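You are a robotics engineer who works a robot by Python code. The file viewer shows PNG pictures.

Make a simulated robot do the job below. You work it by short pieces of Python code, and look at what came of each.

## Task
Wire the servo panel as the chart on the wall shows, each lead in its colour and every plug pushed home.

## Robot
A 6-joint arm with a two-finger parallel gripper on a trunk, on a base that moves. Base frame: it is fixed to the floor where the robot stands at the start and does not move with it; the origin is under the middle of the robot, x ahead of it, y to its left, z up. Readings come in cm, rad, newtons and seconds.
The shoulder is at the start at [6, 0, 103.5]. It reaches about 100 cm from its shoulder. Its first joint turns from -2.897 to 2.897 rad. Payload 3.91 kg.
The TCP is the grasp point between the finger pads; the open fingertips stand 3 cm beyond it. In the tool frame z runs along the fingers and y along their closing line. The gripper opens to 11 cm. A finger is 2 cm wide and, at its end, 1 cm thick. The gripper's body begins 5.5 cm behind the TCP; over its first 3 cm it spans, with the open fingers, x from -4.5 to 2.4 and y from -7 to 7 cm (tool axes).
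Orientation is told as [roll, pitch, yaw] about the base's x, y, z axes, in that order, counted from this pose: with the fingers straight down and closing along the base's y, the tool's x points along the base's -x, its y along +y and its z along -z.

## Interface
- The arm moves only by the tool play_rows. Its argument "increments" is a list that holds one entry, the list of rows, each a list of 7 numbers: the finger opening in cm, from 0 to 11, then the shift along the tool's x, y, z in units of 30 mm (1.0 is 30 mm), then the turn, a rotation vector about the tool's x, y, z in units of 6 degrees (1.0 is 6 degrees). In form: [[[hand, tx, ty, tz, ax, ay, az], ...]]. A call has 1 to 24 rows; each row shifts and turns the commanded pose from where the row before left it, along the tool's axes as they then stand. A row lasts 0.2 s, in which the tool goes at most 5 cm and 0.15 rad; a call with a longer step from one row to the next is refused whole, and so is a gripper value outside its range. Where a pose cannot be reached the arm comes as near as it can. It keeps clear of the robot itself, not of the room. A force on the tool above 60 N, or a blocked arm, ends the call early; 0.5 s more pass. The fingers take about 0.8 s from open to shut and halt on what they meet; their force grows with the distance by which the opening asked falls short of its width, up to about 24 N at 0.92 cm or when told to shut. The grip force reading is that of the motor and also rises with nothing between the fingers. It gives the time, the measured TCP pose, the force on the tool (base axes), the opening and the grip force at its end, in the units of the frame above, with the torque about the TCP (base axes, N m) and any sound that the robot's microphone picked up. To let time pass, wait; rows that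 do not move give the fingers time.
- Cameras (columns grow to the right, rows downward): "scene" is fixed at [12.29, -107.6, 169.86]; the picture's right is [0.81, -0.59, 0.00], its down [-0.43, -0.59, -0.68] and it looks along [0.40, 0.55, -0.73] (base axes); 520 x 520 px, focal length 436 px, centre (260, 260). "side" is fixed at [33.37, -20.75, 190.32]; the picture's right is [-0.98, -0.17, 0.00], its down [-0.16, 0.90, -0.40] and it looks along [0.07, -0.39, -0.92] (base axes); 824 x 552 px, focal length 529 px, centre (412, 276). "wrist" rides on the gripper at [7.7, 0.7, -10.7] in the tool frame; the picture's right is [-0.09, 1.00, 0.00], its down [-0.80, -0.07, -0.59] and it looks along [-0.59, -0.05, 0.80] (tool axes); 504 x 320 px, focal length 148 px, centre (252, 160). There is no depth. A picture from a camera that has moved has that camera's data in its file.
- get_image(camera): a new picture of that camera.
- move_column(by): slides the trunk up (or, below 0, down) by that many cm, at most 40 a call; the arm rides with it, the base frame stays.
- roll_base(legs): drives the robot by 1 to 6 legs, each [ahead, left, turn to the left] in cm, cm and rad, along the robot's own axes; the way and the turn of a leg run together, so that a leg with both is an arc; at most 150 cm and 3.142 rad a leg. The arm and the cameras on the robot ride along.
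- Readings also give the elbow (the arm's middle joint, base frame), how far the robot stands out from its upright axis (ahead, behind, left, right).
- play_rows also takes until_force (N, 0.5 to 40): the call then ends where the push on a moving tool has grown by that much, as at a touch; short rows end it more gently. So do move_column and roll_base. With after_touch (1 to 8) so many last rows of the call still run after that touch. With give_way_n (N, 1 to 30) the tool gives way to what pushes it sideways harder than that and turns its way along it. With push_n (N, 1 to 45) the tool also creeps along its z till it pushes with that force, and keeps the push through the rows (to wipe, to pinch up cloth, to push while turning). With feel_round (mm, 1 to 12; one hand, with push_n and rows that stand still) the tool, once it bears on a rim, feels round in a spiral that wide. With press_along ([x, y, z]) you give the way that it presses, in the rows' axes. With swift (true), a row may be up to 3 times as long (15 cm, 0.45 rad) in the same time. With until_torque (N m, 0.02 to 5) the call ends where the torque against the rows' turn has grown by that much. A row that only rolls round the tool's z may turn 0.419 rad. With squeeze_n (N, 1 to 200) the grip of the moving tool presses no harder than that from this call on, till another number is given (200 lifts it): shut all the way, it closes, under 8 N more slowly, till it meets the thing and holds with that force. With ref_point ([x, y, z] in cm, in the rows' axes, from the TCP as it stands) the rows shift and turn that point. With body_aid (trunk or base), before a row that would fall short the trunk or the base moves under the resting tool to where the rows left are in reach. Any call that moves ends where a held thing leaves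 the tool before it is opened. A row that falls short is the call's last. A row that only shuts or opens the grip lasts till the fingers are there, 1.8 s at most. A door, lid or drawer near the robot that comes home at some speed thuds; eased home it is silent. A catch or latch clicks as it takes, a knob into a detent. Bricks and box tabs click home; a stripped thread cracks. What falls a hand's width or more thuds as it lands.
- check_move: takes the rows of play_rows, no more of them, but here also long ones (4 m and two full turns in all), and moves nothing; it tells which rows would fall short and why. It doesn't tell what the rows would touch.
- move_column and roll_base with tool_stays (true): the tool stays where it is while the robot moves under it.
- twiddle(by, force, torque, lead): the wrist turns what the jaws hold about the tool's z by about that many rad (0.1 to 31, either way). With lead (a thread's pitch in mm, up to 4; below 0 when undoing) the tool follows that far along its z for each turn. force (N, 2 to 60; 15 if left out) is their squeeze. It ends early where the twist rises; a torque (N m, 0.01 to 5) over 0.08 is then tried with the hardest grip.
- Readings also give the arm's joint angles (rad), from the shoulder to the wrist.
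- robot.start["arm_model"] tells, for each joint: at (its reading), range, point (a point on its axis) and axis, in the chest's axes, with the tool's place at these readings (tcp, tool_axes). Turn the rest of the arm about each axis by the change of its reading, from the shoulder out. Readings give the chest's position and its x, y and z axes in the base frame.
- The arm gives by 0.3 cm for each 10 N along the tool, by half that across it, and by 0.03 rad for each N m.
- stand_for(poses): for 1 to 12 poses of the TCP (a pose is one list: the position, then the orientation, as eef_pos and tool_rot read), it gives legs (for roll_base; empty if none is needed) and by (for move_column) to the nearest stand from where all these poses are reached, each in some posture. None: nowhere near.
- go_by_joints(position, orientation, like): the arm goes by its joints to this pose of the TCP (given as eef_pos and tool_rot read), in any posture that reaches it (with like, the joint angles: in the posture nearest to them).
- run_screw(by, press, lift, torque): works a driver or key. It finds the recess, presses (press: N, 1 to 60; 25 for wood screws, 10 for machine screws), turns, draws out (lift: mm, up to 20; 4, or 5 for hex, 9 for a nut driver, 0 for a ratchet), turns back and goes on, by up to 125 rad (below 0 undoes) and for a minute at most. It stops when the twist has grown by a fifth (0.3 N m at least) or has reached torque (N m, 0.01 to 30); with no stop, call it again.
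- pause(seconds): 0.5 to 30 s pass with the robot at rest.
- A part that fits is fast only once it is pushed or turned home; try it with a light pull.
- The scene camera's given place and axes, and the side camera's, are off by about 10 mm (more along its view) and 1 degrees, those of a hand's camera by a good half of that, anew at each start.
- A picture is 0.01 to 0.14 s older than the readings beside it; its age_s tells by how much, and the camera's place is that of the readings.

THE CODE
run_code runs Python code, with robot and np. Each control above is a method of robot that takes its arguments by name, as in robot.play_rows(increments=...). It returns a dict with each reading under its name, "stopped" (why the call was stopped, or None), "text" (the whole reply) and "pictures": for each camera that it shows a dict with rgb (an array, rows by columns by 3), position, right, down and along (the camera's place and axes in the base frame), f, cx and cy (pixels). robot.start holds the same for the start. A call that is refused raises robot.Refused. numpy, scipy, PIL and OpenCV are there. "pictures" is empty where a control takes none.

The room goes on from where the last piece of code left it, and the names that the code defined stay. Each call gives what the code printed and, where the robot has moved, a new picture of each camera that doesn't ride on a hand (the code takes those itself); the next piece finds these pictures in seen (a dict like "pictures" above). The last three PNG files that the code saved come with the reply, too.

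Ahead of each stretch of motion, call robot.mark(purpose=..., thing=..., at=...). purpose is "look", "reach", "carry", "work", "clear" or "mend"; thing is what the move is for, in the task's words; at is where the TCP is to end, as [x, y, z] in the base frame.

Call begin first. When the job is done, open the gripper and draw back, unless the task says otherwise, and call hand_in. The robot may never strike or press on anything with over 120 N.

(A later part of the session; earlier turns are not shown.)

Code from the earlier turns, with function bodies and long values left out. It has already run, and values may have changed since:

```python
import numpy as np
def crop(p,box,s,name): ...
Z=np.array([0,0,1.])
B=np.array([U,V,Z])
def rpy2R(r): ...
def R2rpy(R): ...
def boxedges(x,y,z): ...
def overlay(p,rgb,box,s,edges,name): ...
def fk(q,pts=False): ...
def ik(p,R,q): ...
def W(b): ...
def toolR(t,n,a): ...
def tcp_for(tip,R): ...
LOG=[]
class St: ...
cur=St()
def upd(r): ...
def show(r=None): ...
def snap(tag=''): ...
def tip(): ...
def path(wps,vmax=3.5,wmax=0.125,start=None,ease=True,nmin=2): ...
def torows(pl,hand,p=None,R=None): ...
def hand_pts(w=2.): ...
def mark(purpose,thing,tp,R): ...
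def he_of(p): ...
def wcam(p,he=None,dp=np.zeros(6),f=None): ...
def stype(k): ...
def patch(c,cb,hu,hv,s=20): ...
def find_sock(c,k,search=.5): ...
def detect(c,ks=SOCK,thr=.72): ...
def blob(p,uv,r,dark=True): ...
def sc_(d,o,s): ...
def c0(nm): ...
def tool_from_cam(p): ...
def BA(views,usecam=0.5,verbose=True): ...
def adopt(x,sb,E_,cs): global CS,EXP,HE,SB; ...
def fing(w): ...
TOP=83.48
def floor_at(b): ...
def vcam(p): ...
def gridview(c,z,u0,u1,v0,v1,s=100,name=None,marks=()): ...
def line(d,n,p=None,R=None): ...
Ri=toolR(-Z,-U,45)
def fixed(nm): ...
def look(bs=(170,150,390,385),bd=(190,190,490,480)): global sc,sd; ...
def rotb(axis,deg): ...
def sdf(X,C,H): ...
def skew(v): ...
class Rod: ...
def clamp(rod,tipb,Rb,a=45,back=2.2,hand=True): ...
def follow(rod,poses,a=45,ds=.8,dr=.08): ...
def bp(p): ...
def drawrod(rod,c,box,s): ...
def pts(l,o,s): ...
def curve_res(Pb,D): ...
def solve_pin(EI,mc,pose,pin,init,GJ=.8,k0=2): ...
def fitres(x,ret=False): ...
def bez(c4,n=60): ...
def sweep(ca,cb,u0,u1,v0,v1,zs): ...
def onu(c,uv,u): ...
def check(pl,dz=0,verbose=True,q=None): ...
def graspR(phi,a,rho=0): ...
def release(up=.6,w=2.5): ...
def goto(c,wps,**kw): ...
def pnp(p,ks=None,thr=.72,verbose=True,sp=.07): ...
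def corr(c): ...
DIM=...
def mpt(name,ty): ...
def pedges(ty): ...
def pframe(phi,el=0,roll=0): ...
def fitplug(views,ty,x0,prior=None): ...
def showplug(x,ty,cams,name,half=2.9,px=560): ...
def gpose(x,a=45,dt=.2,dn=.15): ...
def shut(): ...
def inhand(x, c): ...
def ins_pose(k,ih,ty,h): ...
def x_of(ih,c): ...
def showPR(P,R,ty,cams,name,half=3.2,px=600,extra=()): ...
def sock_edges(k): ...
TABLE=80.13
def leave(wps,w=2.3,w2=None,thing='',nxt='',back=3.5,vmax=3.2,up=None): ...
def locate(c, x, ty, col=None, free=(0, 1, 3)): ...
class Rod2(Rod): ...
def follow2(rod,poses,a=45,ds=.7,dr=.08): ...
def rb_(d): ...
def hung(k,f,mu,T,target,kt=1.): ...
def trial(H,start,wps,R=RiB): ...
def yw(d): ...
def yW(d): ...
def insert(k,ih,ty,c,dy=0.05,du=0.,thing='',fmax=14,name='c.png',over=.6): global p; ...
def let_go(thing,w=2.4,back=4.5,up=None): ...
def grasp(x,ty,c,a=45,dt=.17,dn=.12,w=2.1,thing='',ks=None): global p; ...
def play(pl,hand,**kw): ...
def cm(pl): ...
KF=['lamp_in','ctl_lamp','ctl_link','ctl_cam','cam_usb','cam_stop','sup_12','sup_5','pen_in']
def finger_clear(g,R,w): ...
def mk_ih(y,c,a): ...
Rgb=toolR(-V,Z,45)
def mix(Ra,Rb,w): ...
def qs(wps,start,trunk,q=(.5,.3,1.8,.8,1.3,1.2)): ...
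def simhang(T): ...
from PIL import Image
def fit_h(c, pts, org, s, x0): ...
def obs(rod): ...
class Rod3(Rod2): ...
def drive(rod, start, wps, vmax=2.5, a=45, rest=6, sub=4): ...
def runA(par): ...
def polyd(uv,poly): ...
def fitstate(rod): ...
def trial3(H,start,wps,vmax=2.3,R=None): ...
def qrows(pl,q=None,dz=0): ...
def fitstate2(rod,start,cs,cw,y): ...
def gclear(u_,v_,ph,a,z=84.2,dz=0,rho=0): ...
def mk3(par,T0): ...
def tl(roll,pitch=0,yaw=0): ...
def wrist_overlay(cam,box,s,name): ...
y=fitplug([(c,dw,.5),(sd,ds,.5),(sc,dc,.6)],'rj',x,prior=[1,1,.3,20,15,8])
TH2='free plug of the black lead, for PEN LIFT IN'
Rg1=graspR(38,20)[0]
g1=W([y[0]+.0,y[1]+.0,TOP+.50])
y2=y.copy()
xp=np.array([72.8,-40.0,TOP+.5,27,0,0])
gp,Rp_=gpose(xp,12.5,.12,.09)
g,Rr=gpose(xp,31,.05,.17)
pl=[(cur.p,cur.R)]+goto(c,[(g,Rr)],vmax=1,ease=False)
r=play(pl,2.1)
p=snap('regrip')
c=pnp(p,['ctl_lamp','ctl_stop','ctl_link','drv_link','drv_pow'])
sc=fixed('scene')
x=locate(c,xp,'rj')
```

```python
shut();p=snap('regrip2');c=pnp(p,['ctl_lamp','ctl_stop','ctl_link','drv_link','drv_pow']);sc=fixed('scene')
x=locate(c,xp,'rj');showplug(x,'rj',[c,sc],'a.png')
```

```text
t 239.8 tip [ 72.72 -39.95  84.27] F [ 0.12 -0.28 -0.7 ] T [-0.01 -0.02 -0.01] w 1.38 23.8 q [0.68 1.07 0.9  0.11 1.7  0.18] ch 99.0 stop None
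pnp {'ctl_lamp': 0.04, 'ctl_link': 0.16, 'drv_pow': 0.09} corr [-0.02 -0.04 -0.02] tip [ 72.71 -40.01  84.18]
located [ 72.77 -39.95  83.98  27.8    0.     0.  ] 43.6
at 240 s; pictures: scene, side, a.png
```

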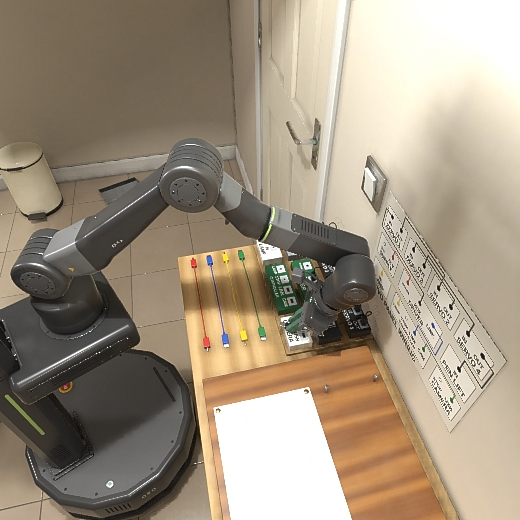

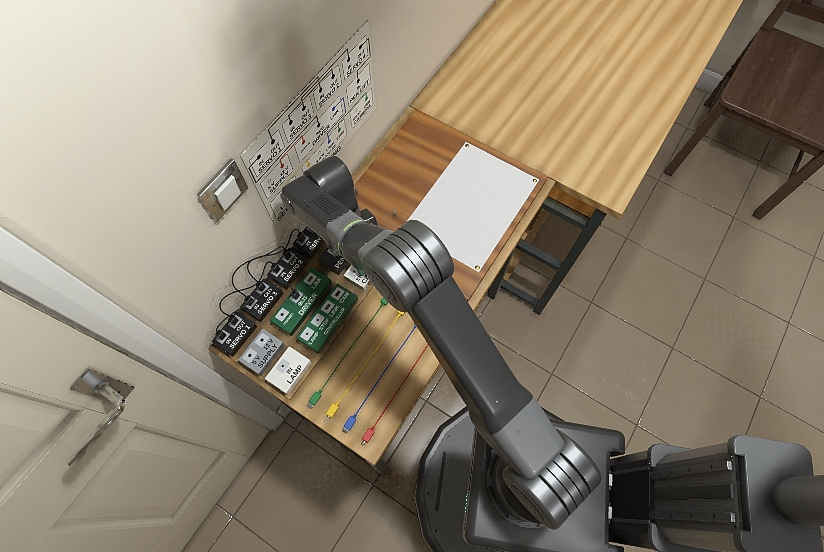

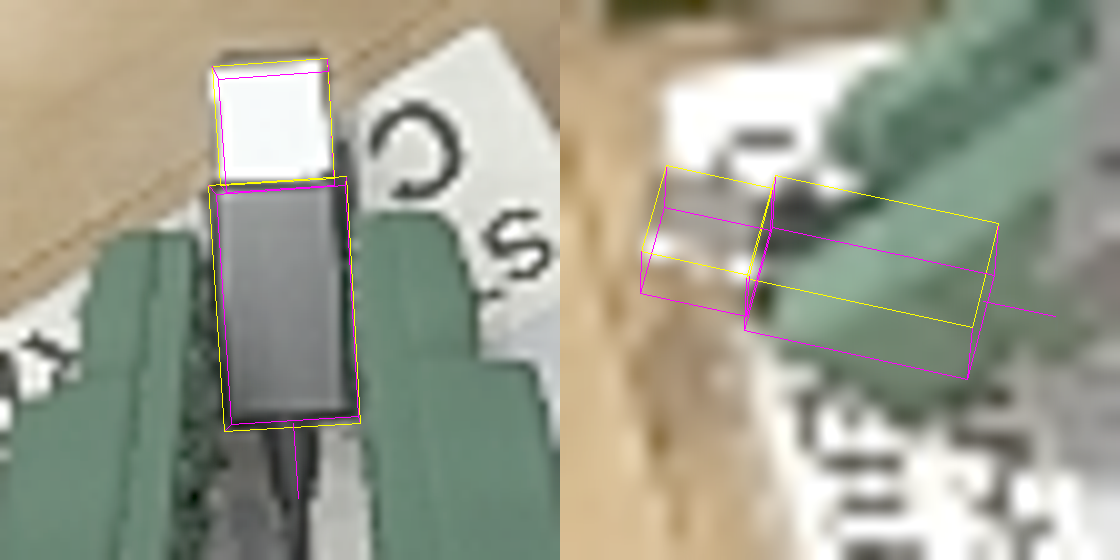

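```python
x[4]=-1.5;ih=mk_ih(x,c,29.5)
g,Rs_=ins_pose('pen_in',ih,'rj',1.15);print(B@g)
wps=[(tip()+W([-.2,0,2.4]),mix(cur.R,Rs_,.08)),(W([76,-40.6,90.5]),mix(cur.R,Rs_,.5)),(W([80.8,-40.6,89.8]),mix(cur.R,Rs_,.95)),(g,Rs_)]
pl=path(wps,vmax=2.4);i0=check(pl);check(pl+[(pl[-1][0]-Z*2.6,Rs_)])
assert i0['dq']<.3 and i0['wall']>1.2 and i0['floor']>1.5
mark('carry','black lead plug to PEN LIFT IN',g,Rs_);r=play(pl,0);show()
p=snap('pre pen_in');c=pnp(p,['pen_in','cam_usb','cam_stop','ctl_cam','drv_link'],thr=.6)
sc=fixed('scene'); sd=fixed('side')
showPR(*x_of(ih,c),'rj',[c,sc],'c.png',extra=sock_edges('pen_in'))
crop(sc,(240,260,390,370),7,'b.png');Image.fromarray(p['rgb']).resize((1512,960),Image.LANCZOS).save('a.png')
```

```text
in hand t,n -0.031228268713061568 -0.20261737735880817
[ 82.27 -40.65  87.05]
{'n': 16.0, 'wall': 3.0, 'switch': 4.3, 'floor': 5.4, 'lim': 0.36, 'j6': (0.3, 1.65), 'dq': 0.55, 'err': 0.01} qend [ 0.92  0.81  1.58  2.04  0.5  -2.37]
{'n': 17.0, 'wall': 3.0, 'switch': 4.3, 'floor': 2.8, 'lim': 0.36, 'j6': (0.3, 1.65), 'dq': 0.55, 'err': 0.01} qend [ 0.93  0.87  1.58  2.13  0.54 -2.47]
Traceback (most recent call last):
  File "code149", line 5, in <module>
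    assert i0['dq']<.3 and i0['wall']>1.2 and i0['floor']>1.5
           ^^^^^^^^^^^^^^^^^^^^^^^^^^^^^^^^^^^^^^^^^^^^^^^^^^
AssertionError
at 240 s; pictures: none, as the robot has not moved
```

```python
R0_=cur.R.copy()
w1=[(tip()+W([-.2,0,2.4]),mix(R0_,Rs_,.08)),(W([76,-40.6,90.3]),mix(R0_,Rs_,.5))]
w2=[(W([80.8,-40.6,89.6]),mix(R0_,Rs_,.95)),(g,Rs_)]
pl=path(w1,vmax=2.4);i0=check(pl)
for dz in(-19,-22): 
    pl2=path(w2,vmax=2.2,start=w1[-1]);i1=check(pl2+[(pl2[-1][0]-Z*2.6,Rs_)],dz=dz,q=i0['q'])
assert i0['dq']<.3 and i1['dq']<.3
mark('carry','black lead plug to PEN LIFT IN',g,Rs_);r=play(pl,0)
r=upd(robot.move_column(by=-22,tool_stays=True));show()
pl=path(w2,vmax=2.2);i1=check(pl);assert i1['dq']<.3 and i1['floor']>2;r=play(pl,0);show()
p=snap('pre pen_in');c=pnp(p,['pen_in','cam_usb','cam_stop','ctl_cam','drv_link'],thr=.6)
sc=fixed('scene'); sd=fixed('side')
showPR(*x_of(ih,c),'rj',[c,sc],'c.png',extra=sock_edges('pen_in'))
crop(sc,(240,260,390,370),7,'b.png');Image.fromarray(p['rgb']).resize((1512,960),Image.LANCZOS).save('a.png')
```

```text
{'n': 9.0, 'wall': 2.9, 'switch': 4.3, 'floor': 7.2, 'lim': 0.36, 'j6': (0.81, 1.65), 'dq': 0.12, 'err': 0.0} qend [ 0.68  0.68  1.4   0.15  0.81 -0.11]
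{'n': 10.0, 'wall': 14.0, 'switch': 15.1, 'floor': 2.8, 'lim': 0.8, 'j6': (0.37, 1.21), 'dq': 0.27, 'err': 0.01} qend [ 0.8   0.49  1.49  1.18  0.37 -1.36]
{'n': 10.0, 'wall': 14.0, 'switch': 15.2, 'floor': 2.8, 'lim': 0.72, 'j6': (0.38, 1.28), 'dq': 0.23, 'err': 0.01} qend [ 0.78  0.45  1.46  1.02  0.38 -1.17]
t 246.2 tip [ 76.08 -40.59  90.09] F [ 0.59  0.14 -0.4 ] T [-0.01 -0.03  0.01] w 1.38 23.6 q [ 0.68  0.48  1.06  0.11  1.34 -0.04] ch 77.4 stop None
{'n': 9.0, 'wall': 14.0, 'switch': 15.2, 'floor': 5.4, 'lim': 0.74, 'j6': (0.39, 1.27), 'dq': 0.23, 'err': 0.01} qend [ 0.76  0.42  1.44  0.91  0.39 -1.05]
t 248.4 tip [ 82.36 -40.79  87.01] F [-0.58  0.84 -0.1 ] T [ 0.02 -0.01  0.01] w 1.38 24.2 q [ 0.77  0.42  1.44  0.91  0.4  -1.05] ch 77.4 stop None
pnp {'cam_usb': 0.14, 'cam_stop': 0.1, 'ctl_cam': 0.14, 'drv_link': 0.25} corr [-0.04  0.09  0.1 ] tip [ 82.27 -40.75  87.14]
at 248 s; pictures: scene, side, c.png, b.png, a.png
```

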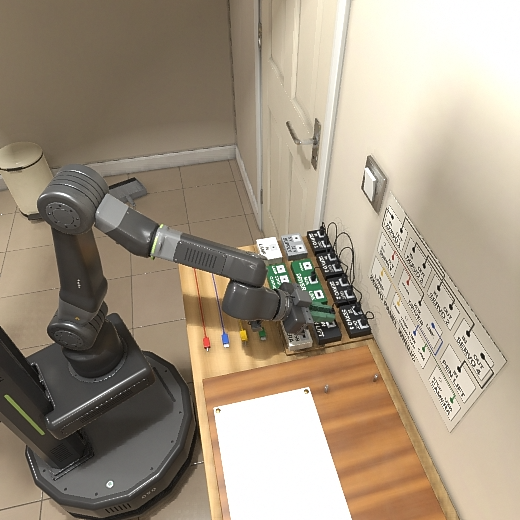

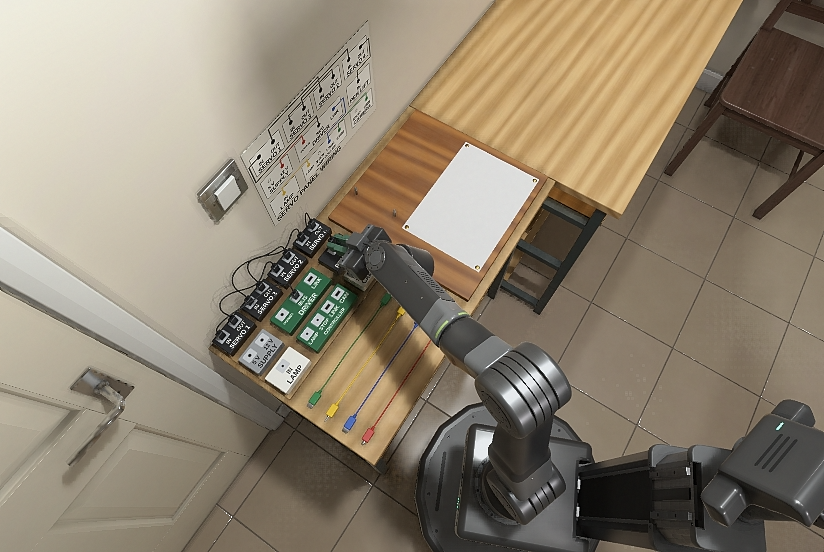

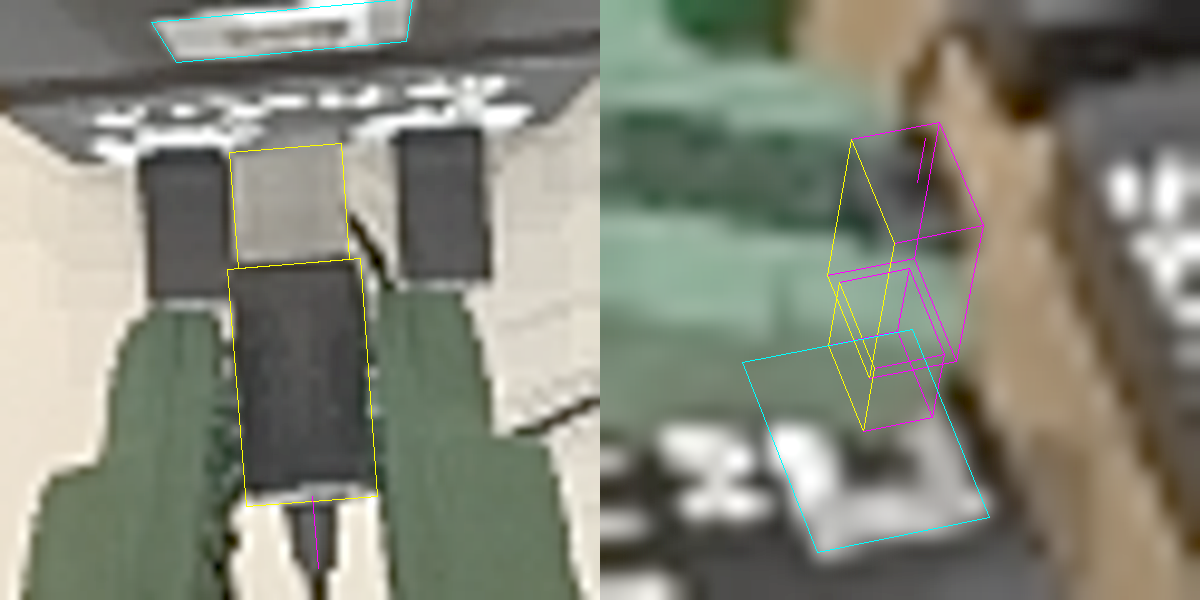

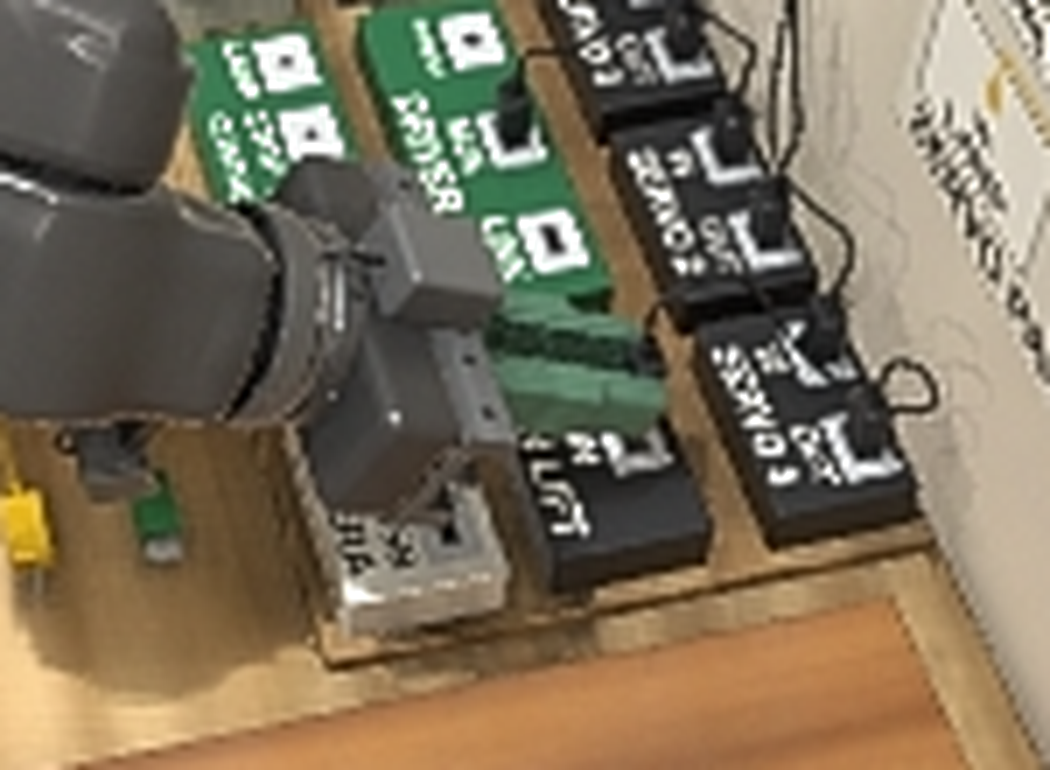

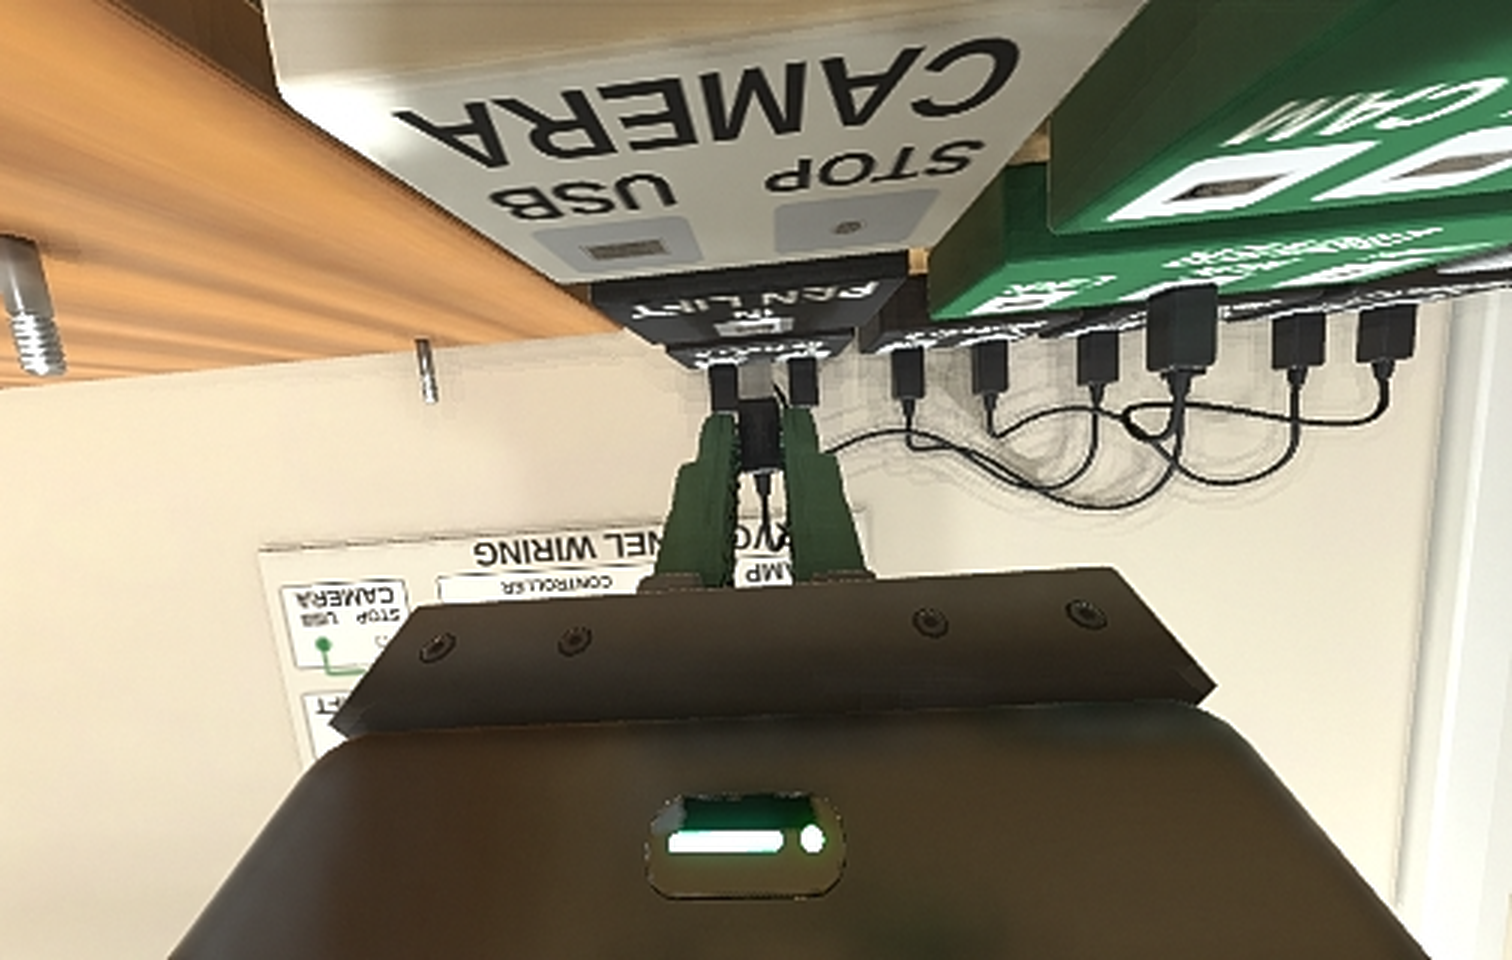

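```python
r=insert('pen_in',ih,'rj',c,thing='black lead plug into PEN LIFT IN',over=.55,fmax=15)
sc=fixed('scene');crop(sc,(240,260,390,370),7,'b.png')
```

```text
offset [-0.01  0.09 -1.24]
t 251.6 tip [ 82.24 -40.55  84.57] F [ 0.76 -0.   10.9 ] T [-0.05 -0.34  0.02] w 1.38 24.2 q [ 0.78  0.45  1.47  1.06  0.37 -1.22] ch 77.4 stop None
depth 1.2 of 1.2 heard snap
at 252 s; pictures: scene, side, c.png, b.png
```

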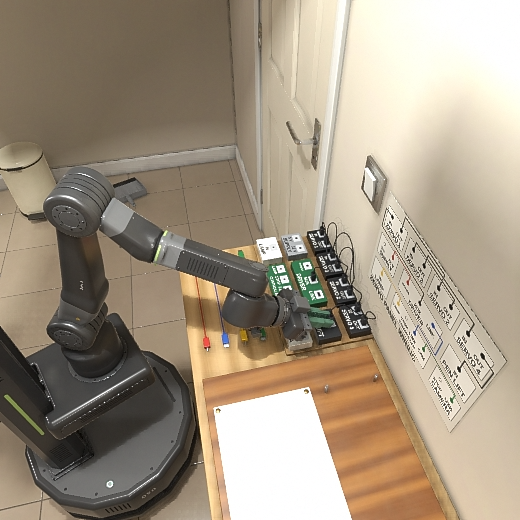

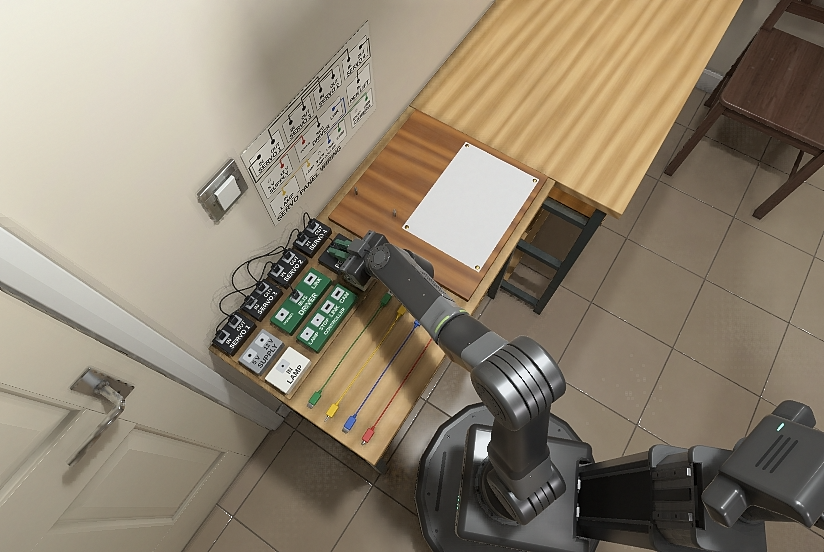

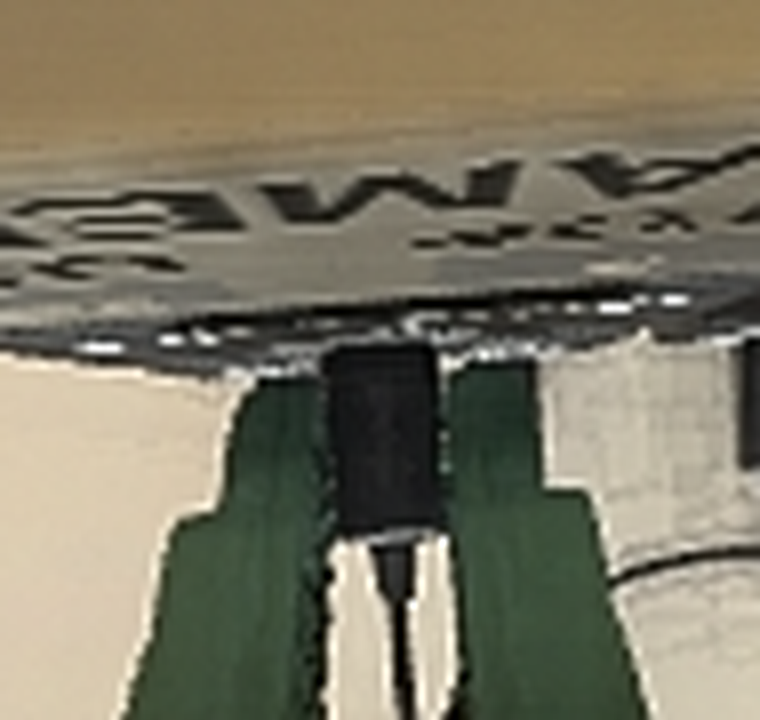

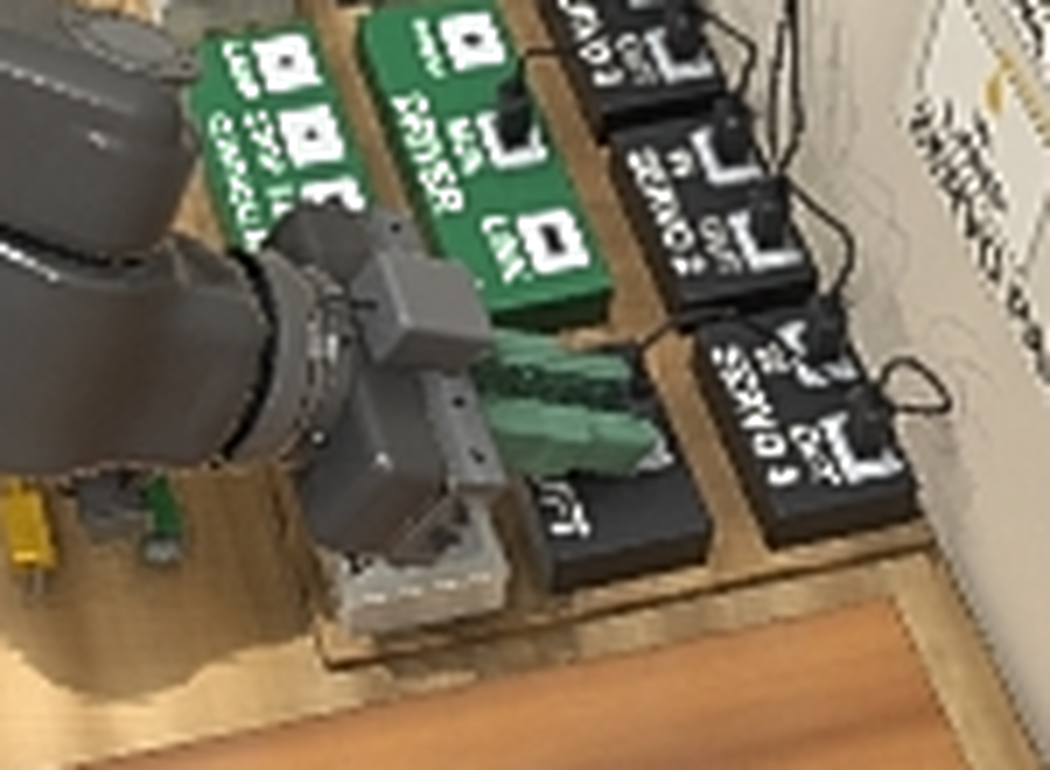

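```python
print(DIM)
x=np.array([52.9,-37.7,TABLE+.45,-90,0,0.])
g,Rr=gpose(x,45,.17,.12); hov=g+Z*1.7-pframe(*x[3:])[:,0]*.4
wps=[(W([74,-40,90.5]),mix(cur.R,Rr,.25)),(W([61,-38,90]),mix(cur.R,Rr,.72)),(hov+W([1.5,1.2,3.2]),Rr),(hov,Rr)]
t1=tip()-3.5*cur.R[:,2]+Z*.8
pl=path([(t1,cur.R)]+wps,vmax=3.4);i0=check(pl);print(cm(pl))
for zl,f_ in ((91,.3),(95,.2),(98,.15),(98,.25),(100,.2),(104,.2)):
    Rm=mix(Rgb,Ri,f_);print(zl,f_)
    q2=qs([(W([53,-37,83.8]),Rgb),(W([53.2,-30,91]),mix(Rgb,Ri,f_*.7)),(W([53.5,-28.5,zl+.01]),Rm)],(g,Rr),77.4,q=i0['q']);tr=77.4+105.3-zl
    q3=qs([(W([62,-30,105.1]),mix(Rgb,Ri,.55)),(W([70,-32,104.7]),Ri)],(W([53.5,-28.5,105.3]),Rm),tr,q=q2)
    q4=qs([(W([73,-28.5,102.3]),Ri),(W([77.5,-22,97.5]),Ri),(W([82,-15.5,90]),Ri),(W([82.3,-15,84.6]),Ri)],(W([70,-32,104.7]),Ri),tr,q=q3)
```

```text
{'rj': (2.5, 1.4, 1.0, 1.2, 1.17, 0.8), 'usb': (2.45, 1.6, 0.9, 0.85, 1.2, 0.45), 'dc': (2.45, 1.6, 0.9, 0.9, 0.55, 0.55), 'jack': (2.45, 1.6, 0.9, 1.3, 0.35, 0.35)}
{'n': 22.0, 'wall': 16.8, 'switch': 22.6, 'floor': 3.8, 'lim': 0.61, 'j6': (0.39, 1.33), 'dq': 0.23, 'err': 0.01} qend [ 0.25  0.17  2.04 -0.84  1.23 -1.  ]
every row is in reach
91 0.3
trunk 77.4 J2min -0.01 J4max 2.04 J6 1.22 1.49 dq 0.09 end [ 0.12 -0.01  1.75 -0.45  1.45 -0.74]
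trunk 91.69999999999999 J2min 0.00 J4max 1.73 J6 0.58 1.43 dq 0.08 end [ 0.54  0.1   1.69  0.17  0.58 -0.23]
trunk 91.69999999999999 J2min 0.12 J4max 1.81 J6 0.00 0.55 dq 0.74 end [ 0.41  0.64  1.72 -2.93  0.    2.92]
95 0.2
trunk 77.4 J2min 0.01 J4max 2.04 J6 1.22 1.62 dq 0.08 end [ 0.07  0.01  1.66 -0.53  1.62 -0.89]
trunk 87.69999999999999 J2min 0.02 J4max 1.65 J6 0.69 1.60 dq 0.09 end [ 0.54  0.07  1.61  0.14  0.69 -0.2 ]
trunk 87.69999999999999 J2min 0.09 J4max 1.81 J6 0.07 0.66 dq 0.53 end [ 0.31  0.57  1.81 -1.92  0.07  1.98]
98 0.15
trunk 77.4 J2min 0.02 J4max 2.04 J6 1.22 1.71 dq 0.09 end [ 0.04  0.02  1.6  -0.58  1.71 -0.99]
trunk 84.69999999999999 J2min 0.03 J4max 1.58 J6 0.77 1.69 dq 0.09 end [ 0.54  0.05  1.54  0.13  0.77 -0.18]
trunk 84.69999999999999 J2min 0.07 J4max 1.77 J6 0.16 0.74 dq 0.24 end [ 0.2   0.52  1.77 -1.12  0.16  1.26]
98 0.25
trunk 77.4 J2min -0.01 J4max 2.04 J6 1.22 1.66 dq 0.09 end [ 0.09 -0.01  1.58 -0.49  1.66 -0.88]
trunk 84.69999999999999 J2min -0.00 J4max 1.56 J6 0.77 1.64 dq 0.08 end [ 0.54  0.05  1.54  0.13  0.77 -0.18]
trunk 84.69999999999999 J2min 0.07 J4max 1.77 J6 0.16 0.74 dq 0.24 end [ 0.2   0.52  1.77 -1.12  0.16  1.26]
100 0.2
trunk 77.4 J2min 0.00 J4max 2.04 J6 1.23 1.74 dq 0.09 end [ 0.07  0.    1.53 -0.54  1.74 -0.96]
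trunk 82.69999999999999 J2min 0.01 J4max 1.51 J6 0.83 1.72 dq 0.09 end [ 0.54  0.05  1.49  0.12  0.83 -0.17]
trunk 82.69999999999999 J2min 0.06 J4max 1.72 J6 0.23 0.80 dq 0.15 end [ 0.17  0.49  1.72 -0.83  0.23  0.99]
104 0.2
trunk 77.4 J2min 0.00 J4max 2.04 J6 1.22 1.83 dq 0.09 end [ 0.07  0.01  1.42 -0.55  1.83 -1.02]
trunk 78.69999999999999 J2min 0.01 J4max 1.40 J6 0.93 1.81 dq 0.09 end [ 0.53  0.04  1.39  0.11  0.93 -0.16]
trunk 78.69999999999999 J2min 0.05 J4max 1.64 J6 0.35 0.91 dq 0.10 end [ 0.14  0.44  1.64 -0.57  0.35  0.73]
at 252 s; pictures: scene, side
```

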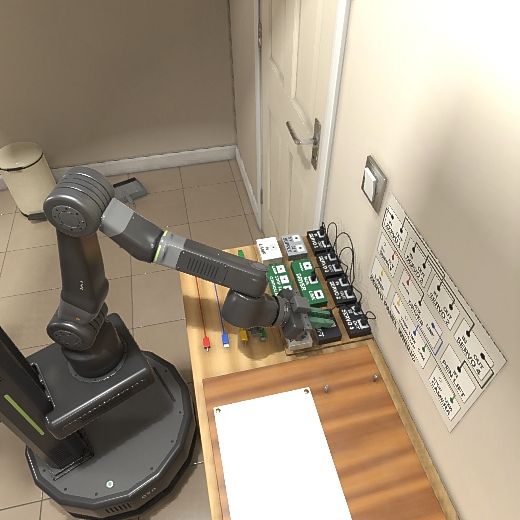

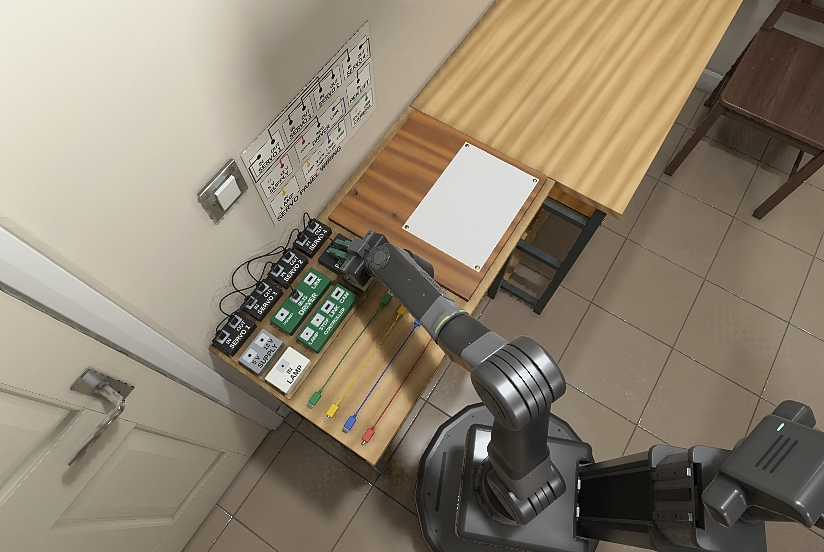

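```python
for u_,v_,ph in ((73.5,-28.5,-56),(74,-28,-57),(75,-27,-58),(73,-41.5,-45),(73.5,-40,-42)):
    print(u_,v_,ph,[ (a,gclear(u_,v_,ph,a)) for a in (45,40,36)])
r=leave(wps,w=2.2,w2=2.4,thing='black lead plug in PEN LIFT IN',nxt='red lead',vmax=3.4)
p=snap('hov red b'); c=pnp(p,['cam_usb','cam_stop','ctl_cam','ctl_link'])
Image.fromarray(p['rgb']).resize((1512,960),Image.LANCZOS).save('b.png')
x=locate(c,x,'dc',col=(.3,-1.2,0)); sd=fixed('side');sc=fixed('scene');showplug(x,'dc',[c,sd],'a.png')
```

```text
73.5 -28.5 -56 [(45, 'w4.4 s10.0 j6 1.93'), (40, 'w5.3 s8.7 j6 1.88'), (36, 'w6.1 s8.0 j6 1.85')]
74 -28 -57 [(45, 'w4.1 s10.5 j6 1.93'), (40, 'w5.0 s9.1 j6 1.88'), (36, 'w5.8 s8.2 j6 1.85')]
75 -27 -58 [(45, 'w3.3 s11.1 j6 1.94'), (40, 'w4.2 s9.6 j6 1.90'), (36, 'w5.0 s8.6 j6 1.86')]
73 -41.5 -45 [(45, 'w3.2 s4.3 j6 1.93'), (40, 'w4.4 s4.6 j6 1.89'), (36, 'w5.4 s5.5 j6 1.86')]
73.5 -40 -42 [(45, 'w2.1 s3.6 j6 1.99'), (40, 'w3.4 s3.7 j6 1.94'), (36, 'w4.5 s4.4 j6 1.90')]
{'n': 25.0, 'wall': 15.5, 'switch': 22.6, 'floor': 3.2, 'lim': 0.61, 'j6': (0.37, 1.33), 'dq': 0.22, 'err': 0.01} qend [ 0.25  0.17  2.04 -0.84  1.23 -1.  ]
t 258.4 tip [ 53.1  -37.61  82.38] F [-0.18 -0.84  0.7 ] T [-0.01 -0.   -0.01] w 2.43 0.0 q [ 0.26  0.17  2.03 -0.83  1.23 -1.01] ch 77.4 stop None
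pnp {'cam_usb': 0.17, 'cam_stop': 0.07, 'ctl_cam': 0.13, 'ctl_link': 0.07} corr [-0.01 -0.    0.06] tip [ 53.09 -37.61  82.4 ]
located [ 52.86 -37.92  80.58 -93.15   0.     0.  ] 45.6
at 258 s; pictures: scene, side, b.png, a.png
```

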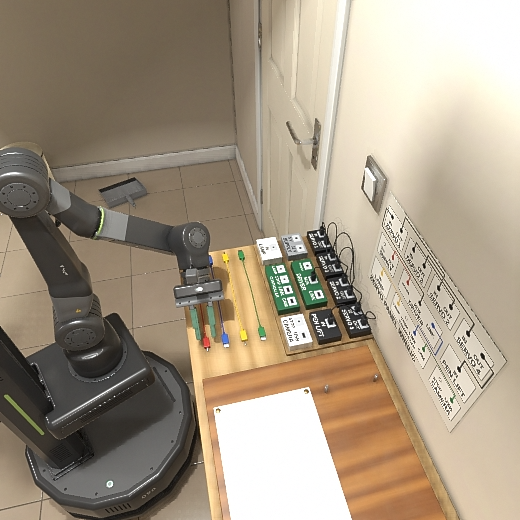

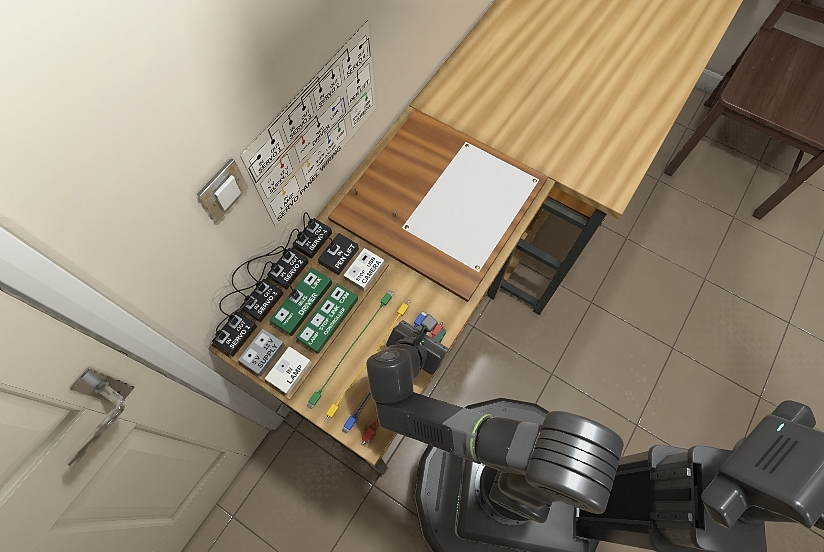

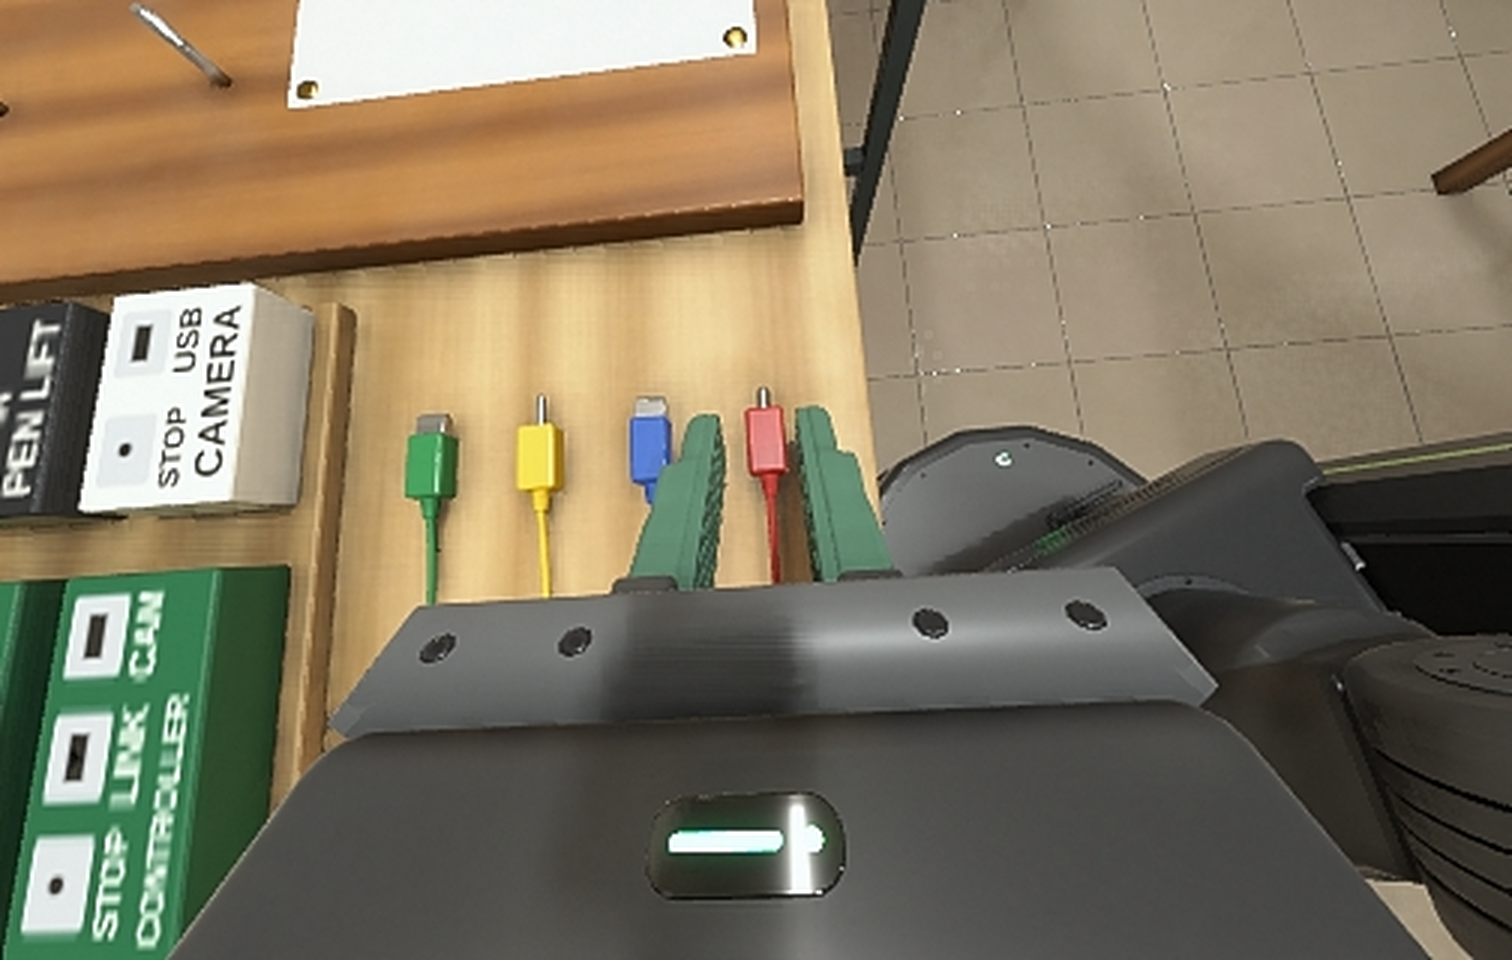

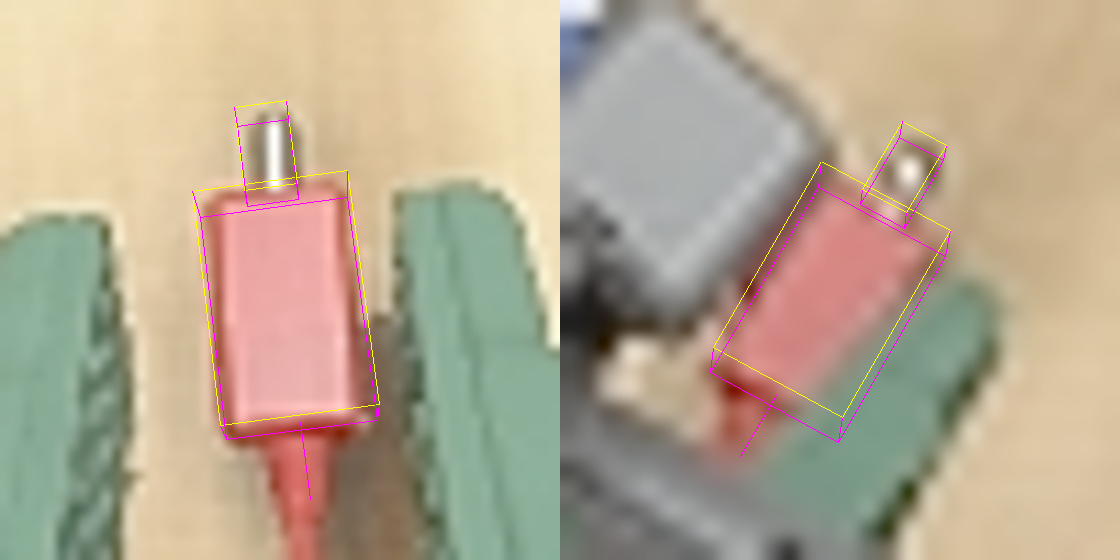

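```python
from scipy.spatial import ConvexHull
from matplotlib.path import Path as _P
```

```text
Traceback (most recent call last):
  File "code154", line 2, in <module>
    from matplotlib.path import Path as _P
ModuleNotFoundError: No module named 'matplotlib'
at 258 s; pictures: none, as the robot has not moved
```

```python
import io,contextlib
def quiet(f,*a,**k):
    with contextlib.redirect_stdout(io.StringIO()): return f(*a,**k)
tags={q_['tag']:i for i,q_ in enumerate(LOG)}
VW={t:quiet(pnp,LOG[tags[t]],ks) for t,ks in (('hov red b',['cam_usb','cam_stop','ctl_cam','ctl_link']),('hov k1b',['ctl_lamp','ctl_stop','cam_usb','sup_12']),('regrip2',['ctl_lamp','ctl_link','drv_pow']),('hov k2b',KF),('k4a',['ctl_lamp','cam_usb','cam_stop','lamp_in']),('k3b',['cam_usb','cam_stop','ctl_cam']),('hov k1a',KF),('hov k2a',KF))}
def multi(x,ty,keys,name):
    ims=[]
    for k in keys:
        showplug(x,ty,[VW[k]],'t.png');ims.append(np.array(Image.open('t.png').resize((400,400))))
    Image.fromarray(np.concatenate(ims,1)).save(name)
DIM['dc']=(2.5,1.5,1.0,.9,.55,.55)
x=np.array([52.84,-37.8,TABLE+.5,-90,0,0]);multi(x,'dc',['hov red b','hov k1b','regrip2','k3b'],'a.png')
DIM['usb']=(2.5,1.6,1.0,.85,1.2,.45)
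multi(np.array([66.3,-37.8,TABLE+.5,-90,0,0]),'usb',['hov red b','hov k1b','regrip2','k3b'],'b.png')
DIM['jack']=(2.5,1.5,1.0,1.3,.35,.35)
multi(np.array([61.8,-37.8,TABLE+.5,-90,0,0]),'jack',['hov red b','hov k1b','regrip2','k3b'],'c.png')
```

```text
at 258 s; pictures: b.png, t.png, c.png
```

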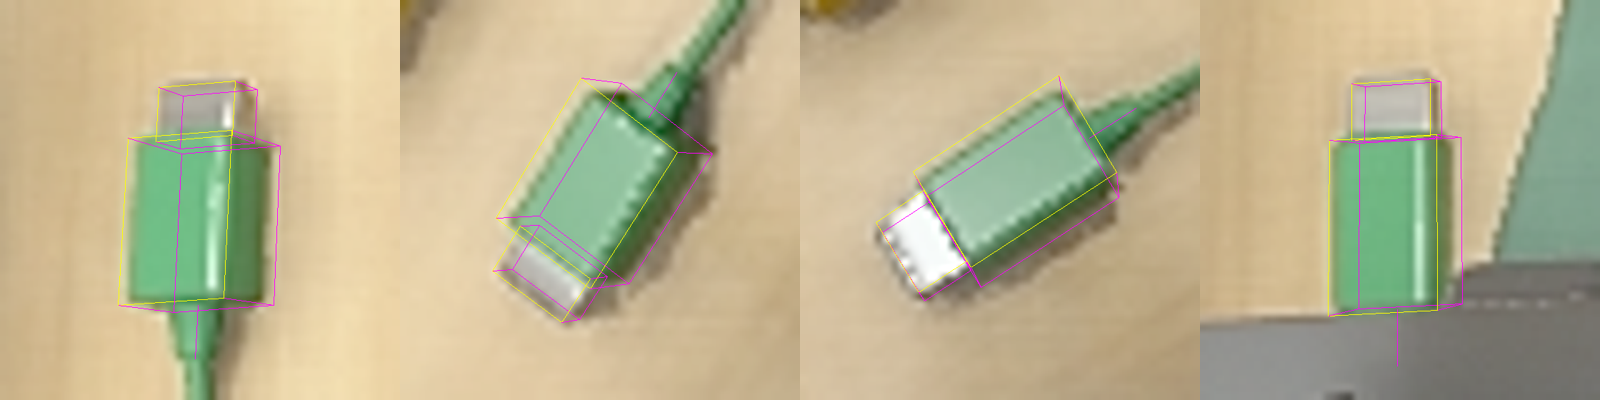

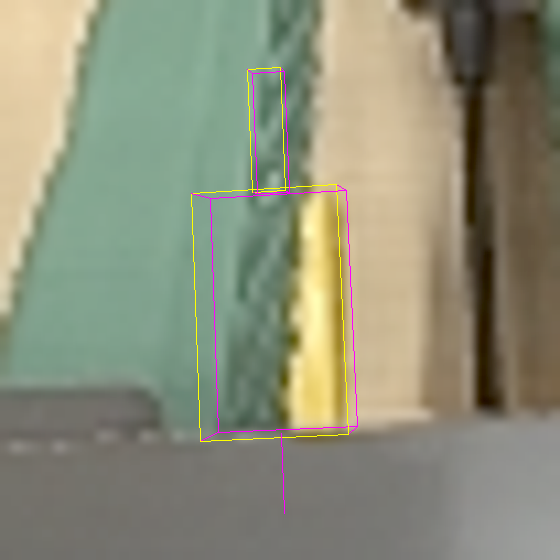

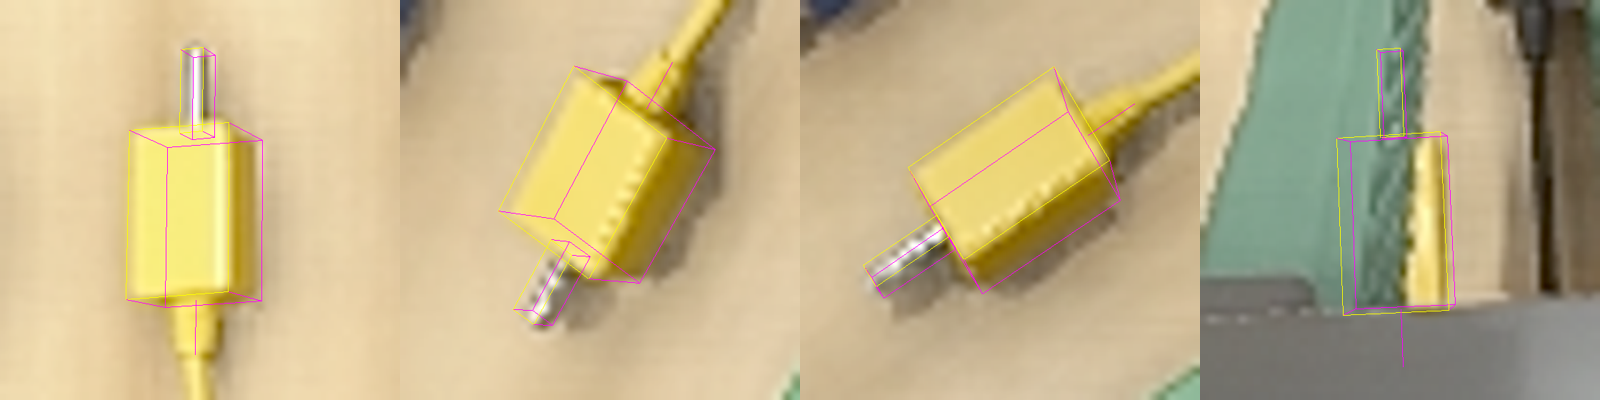

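```python
multi(x,'dc',['hov red b','hov k1b','regrip2','k3b'],'a.png')
```

```text
at 258 s; pictures: t.png, a.png
```

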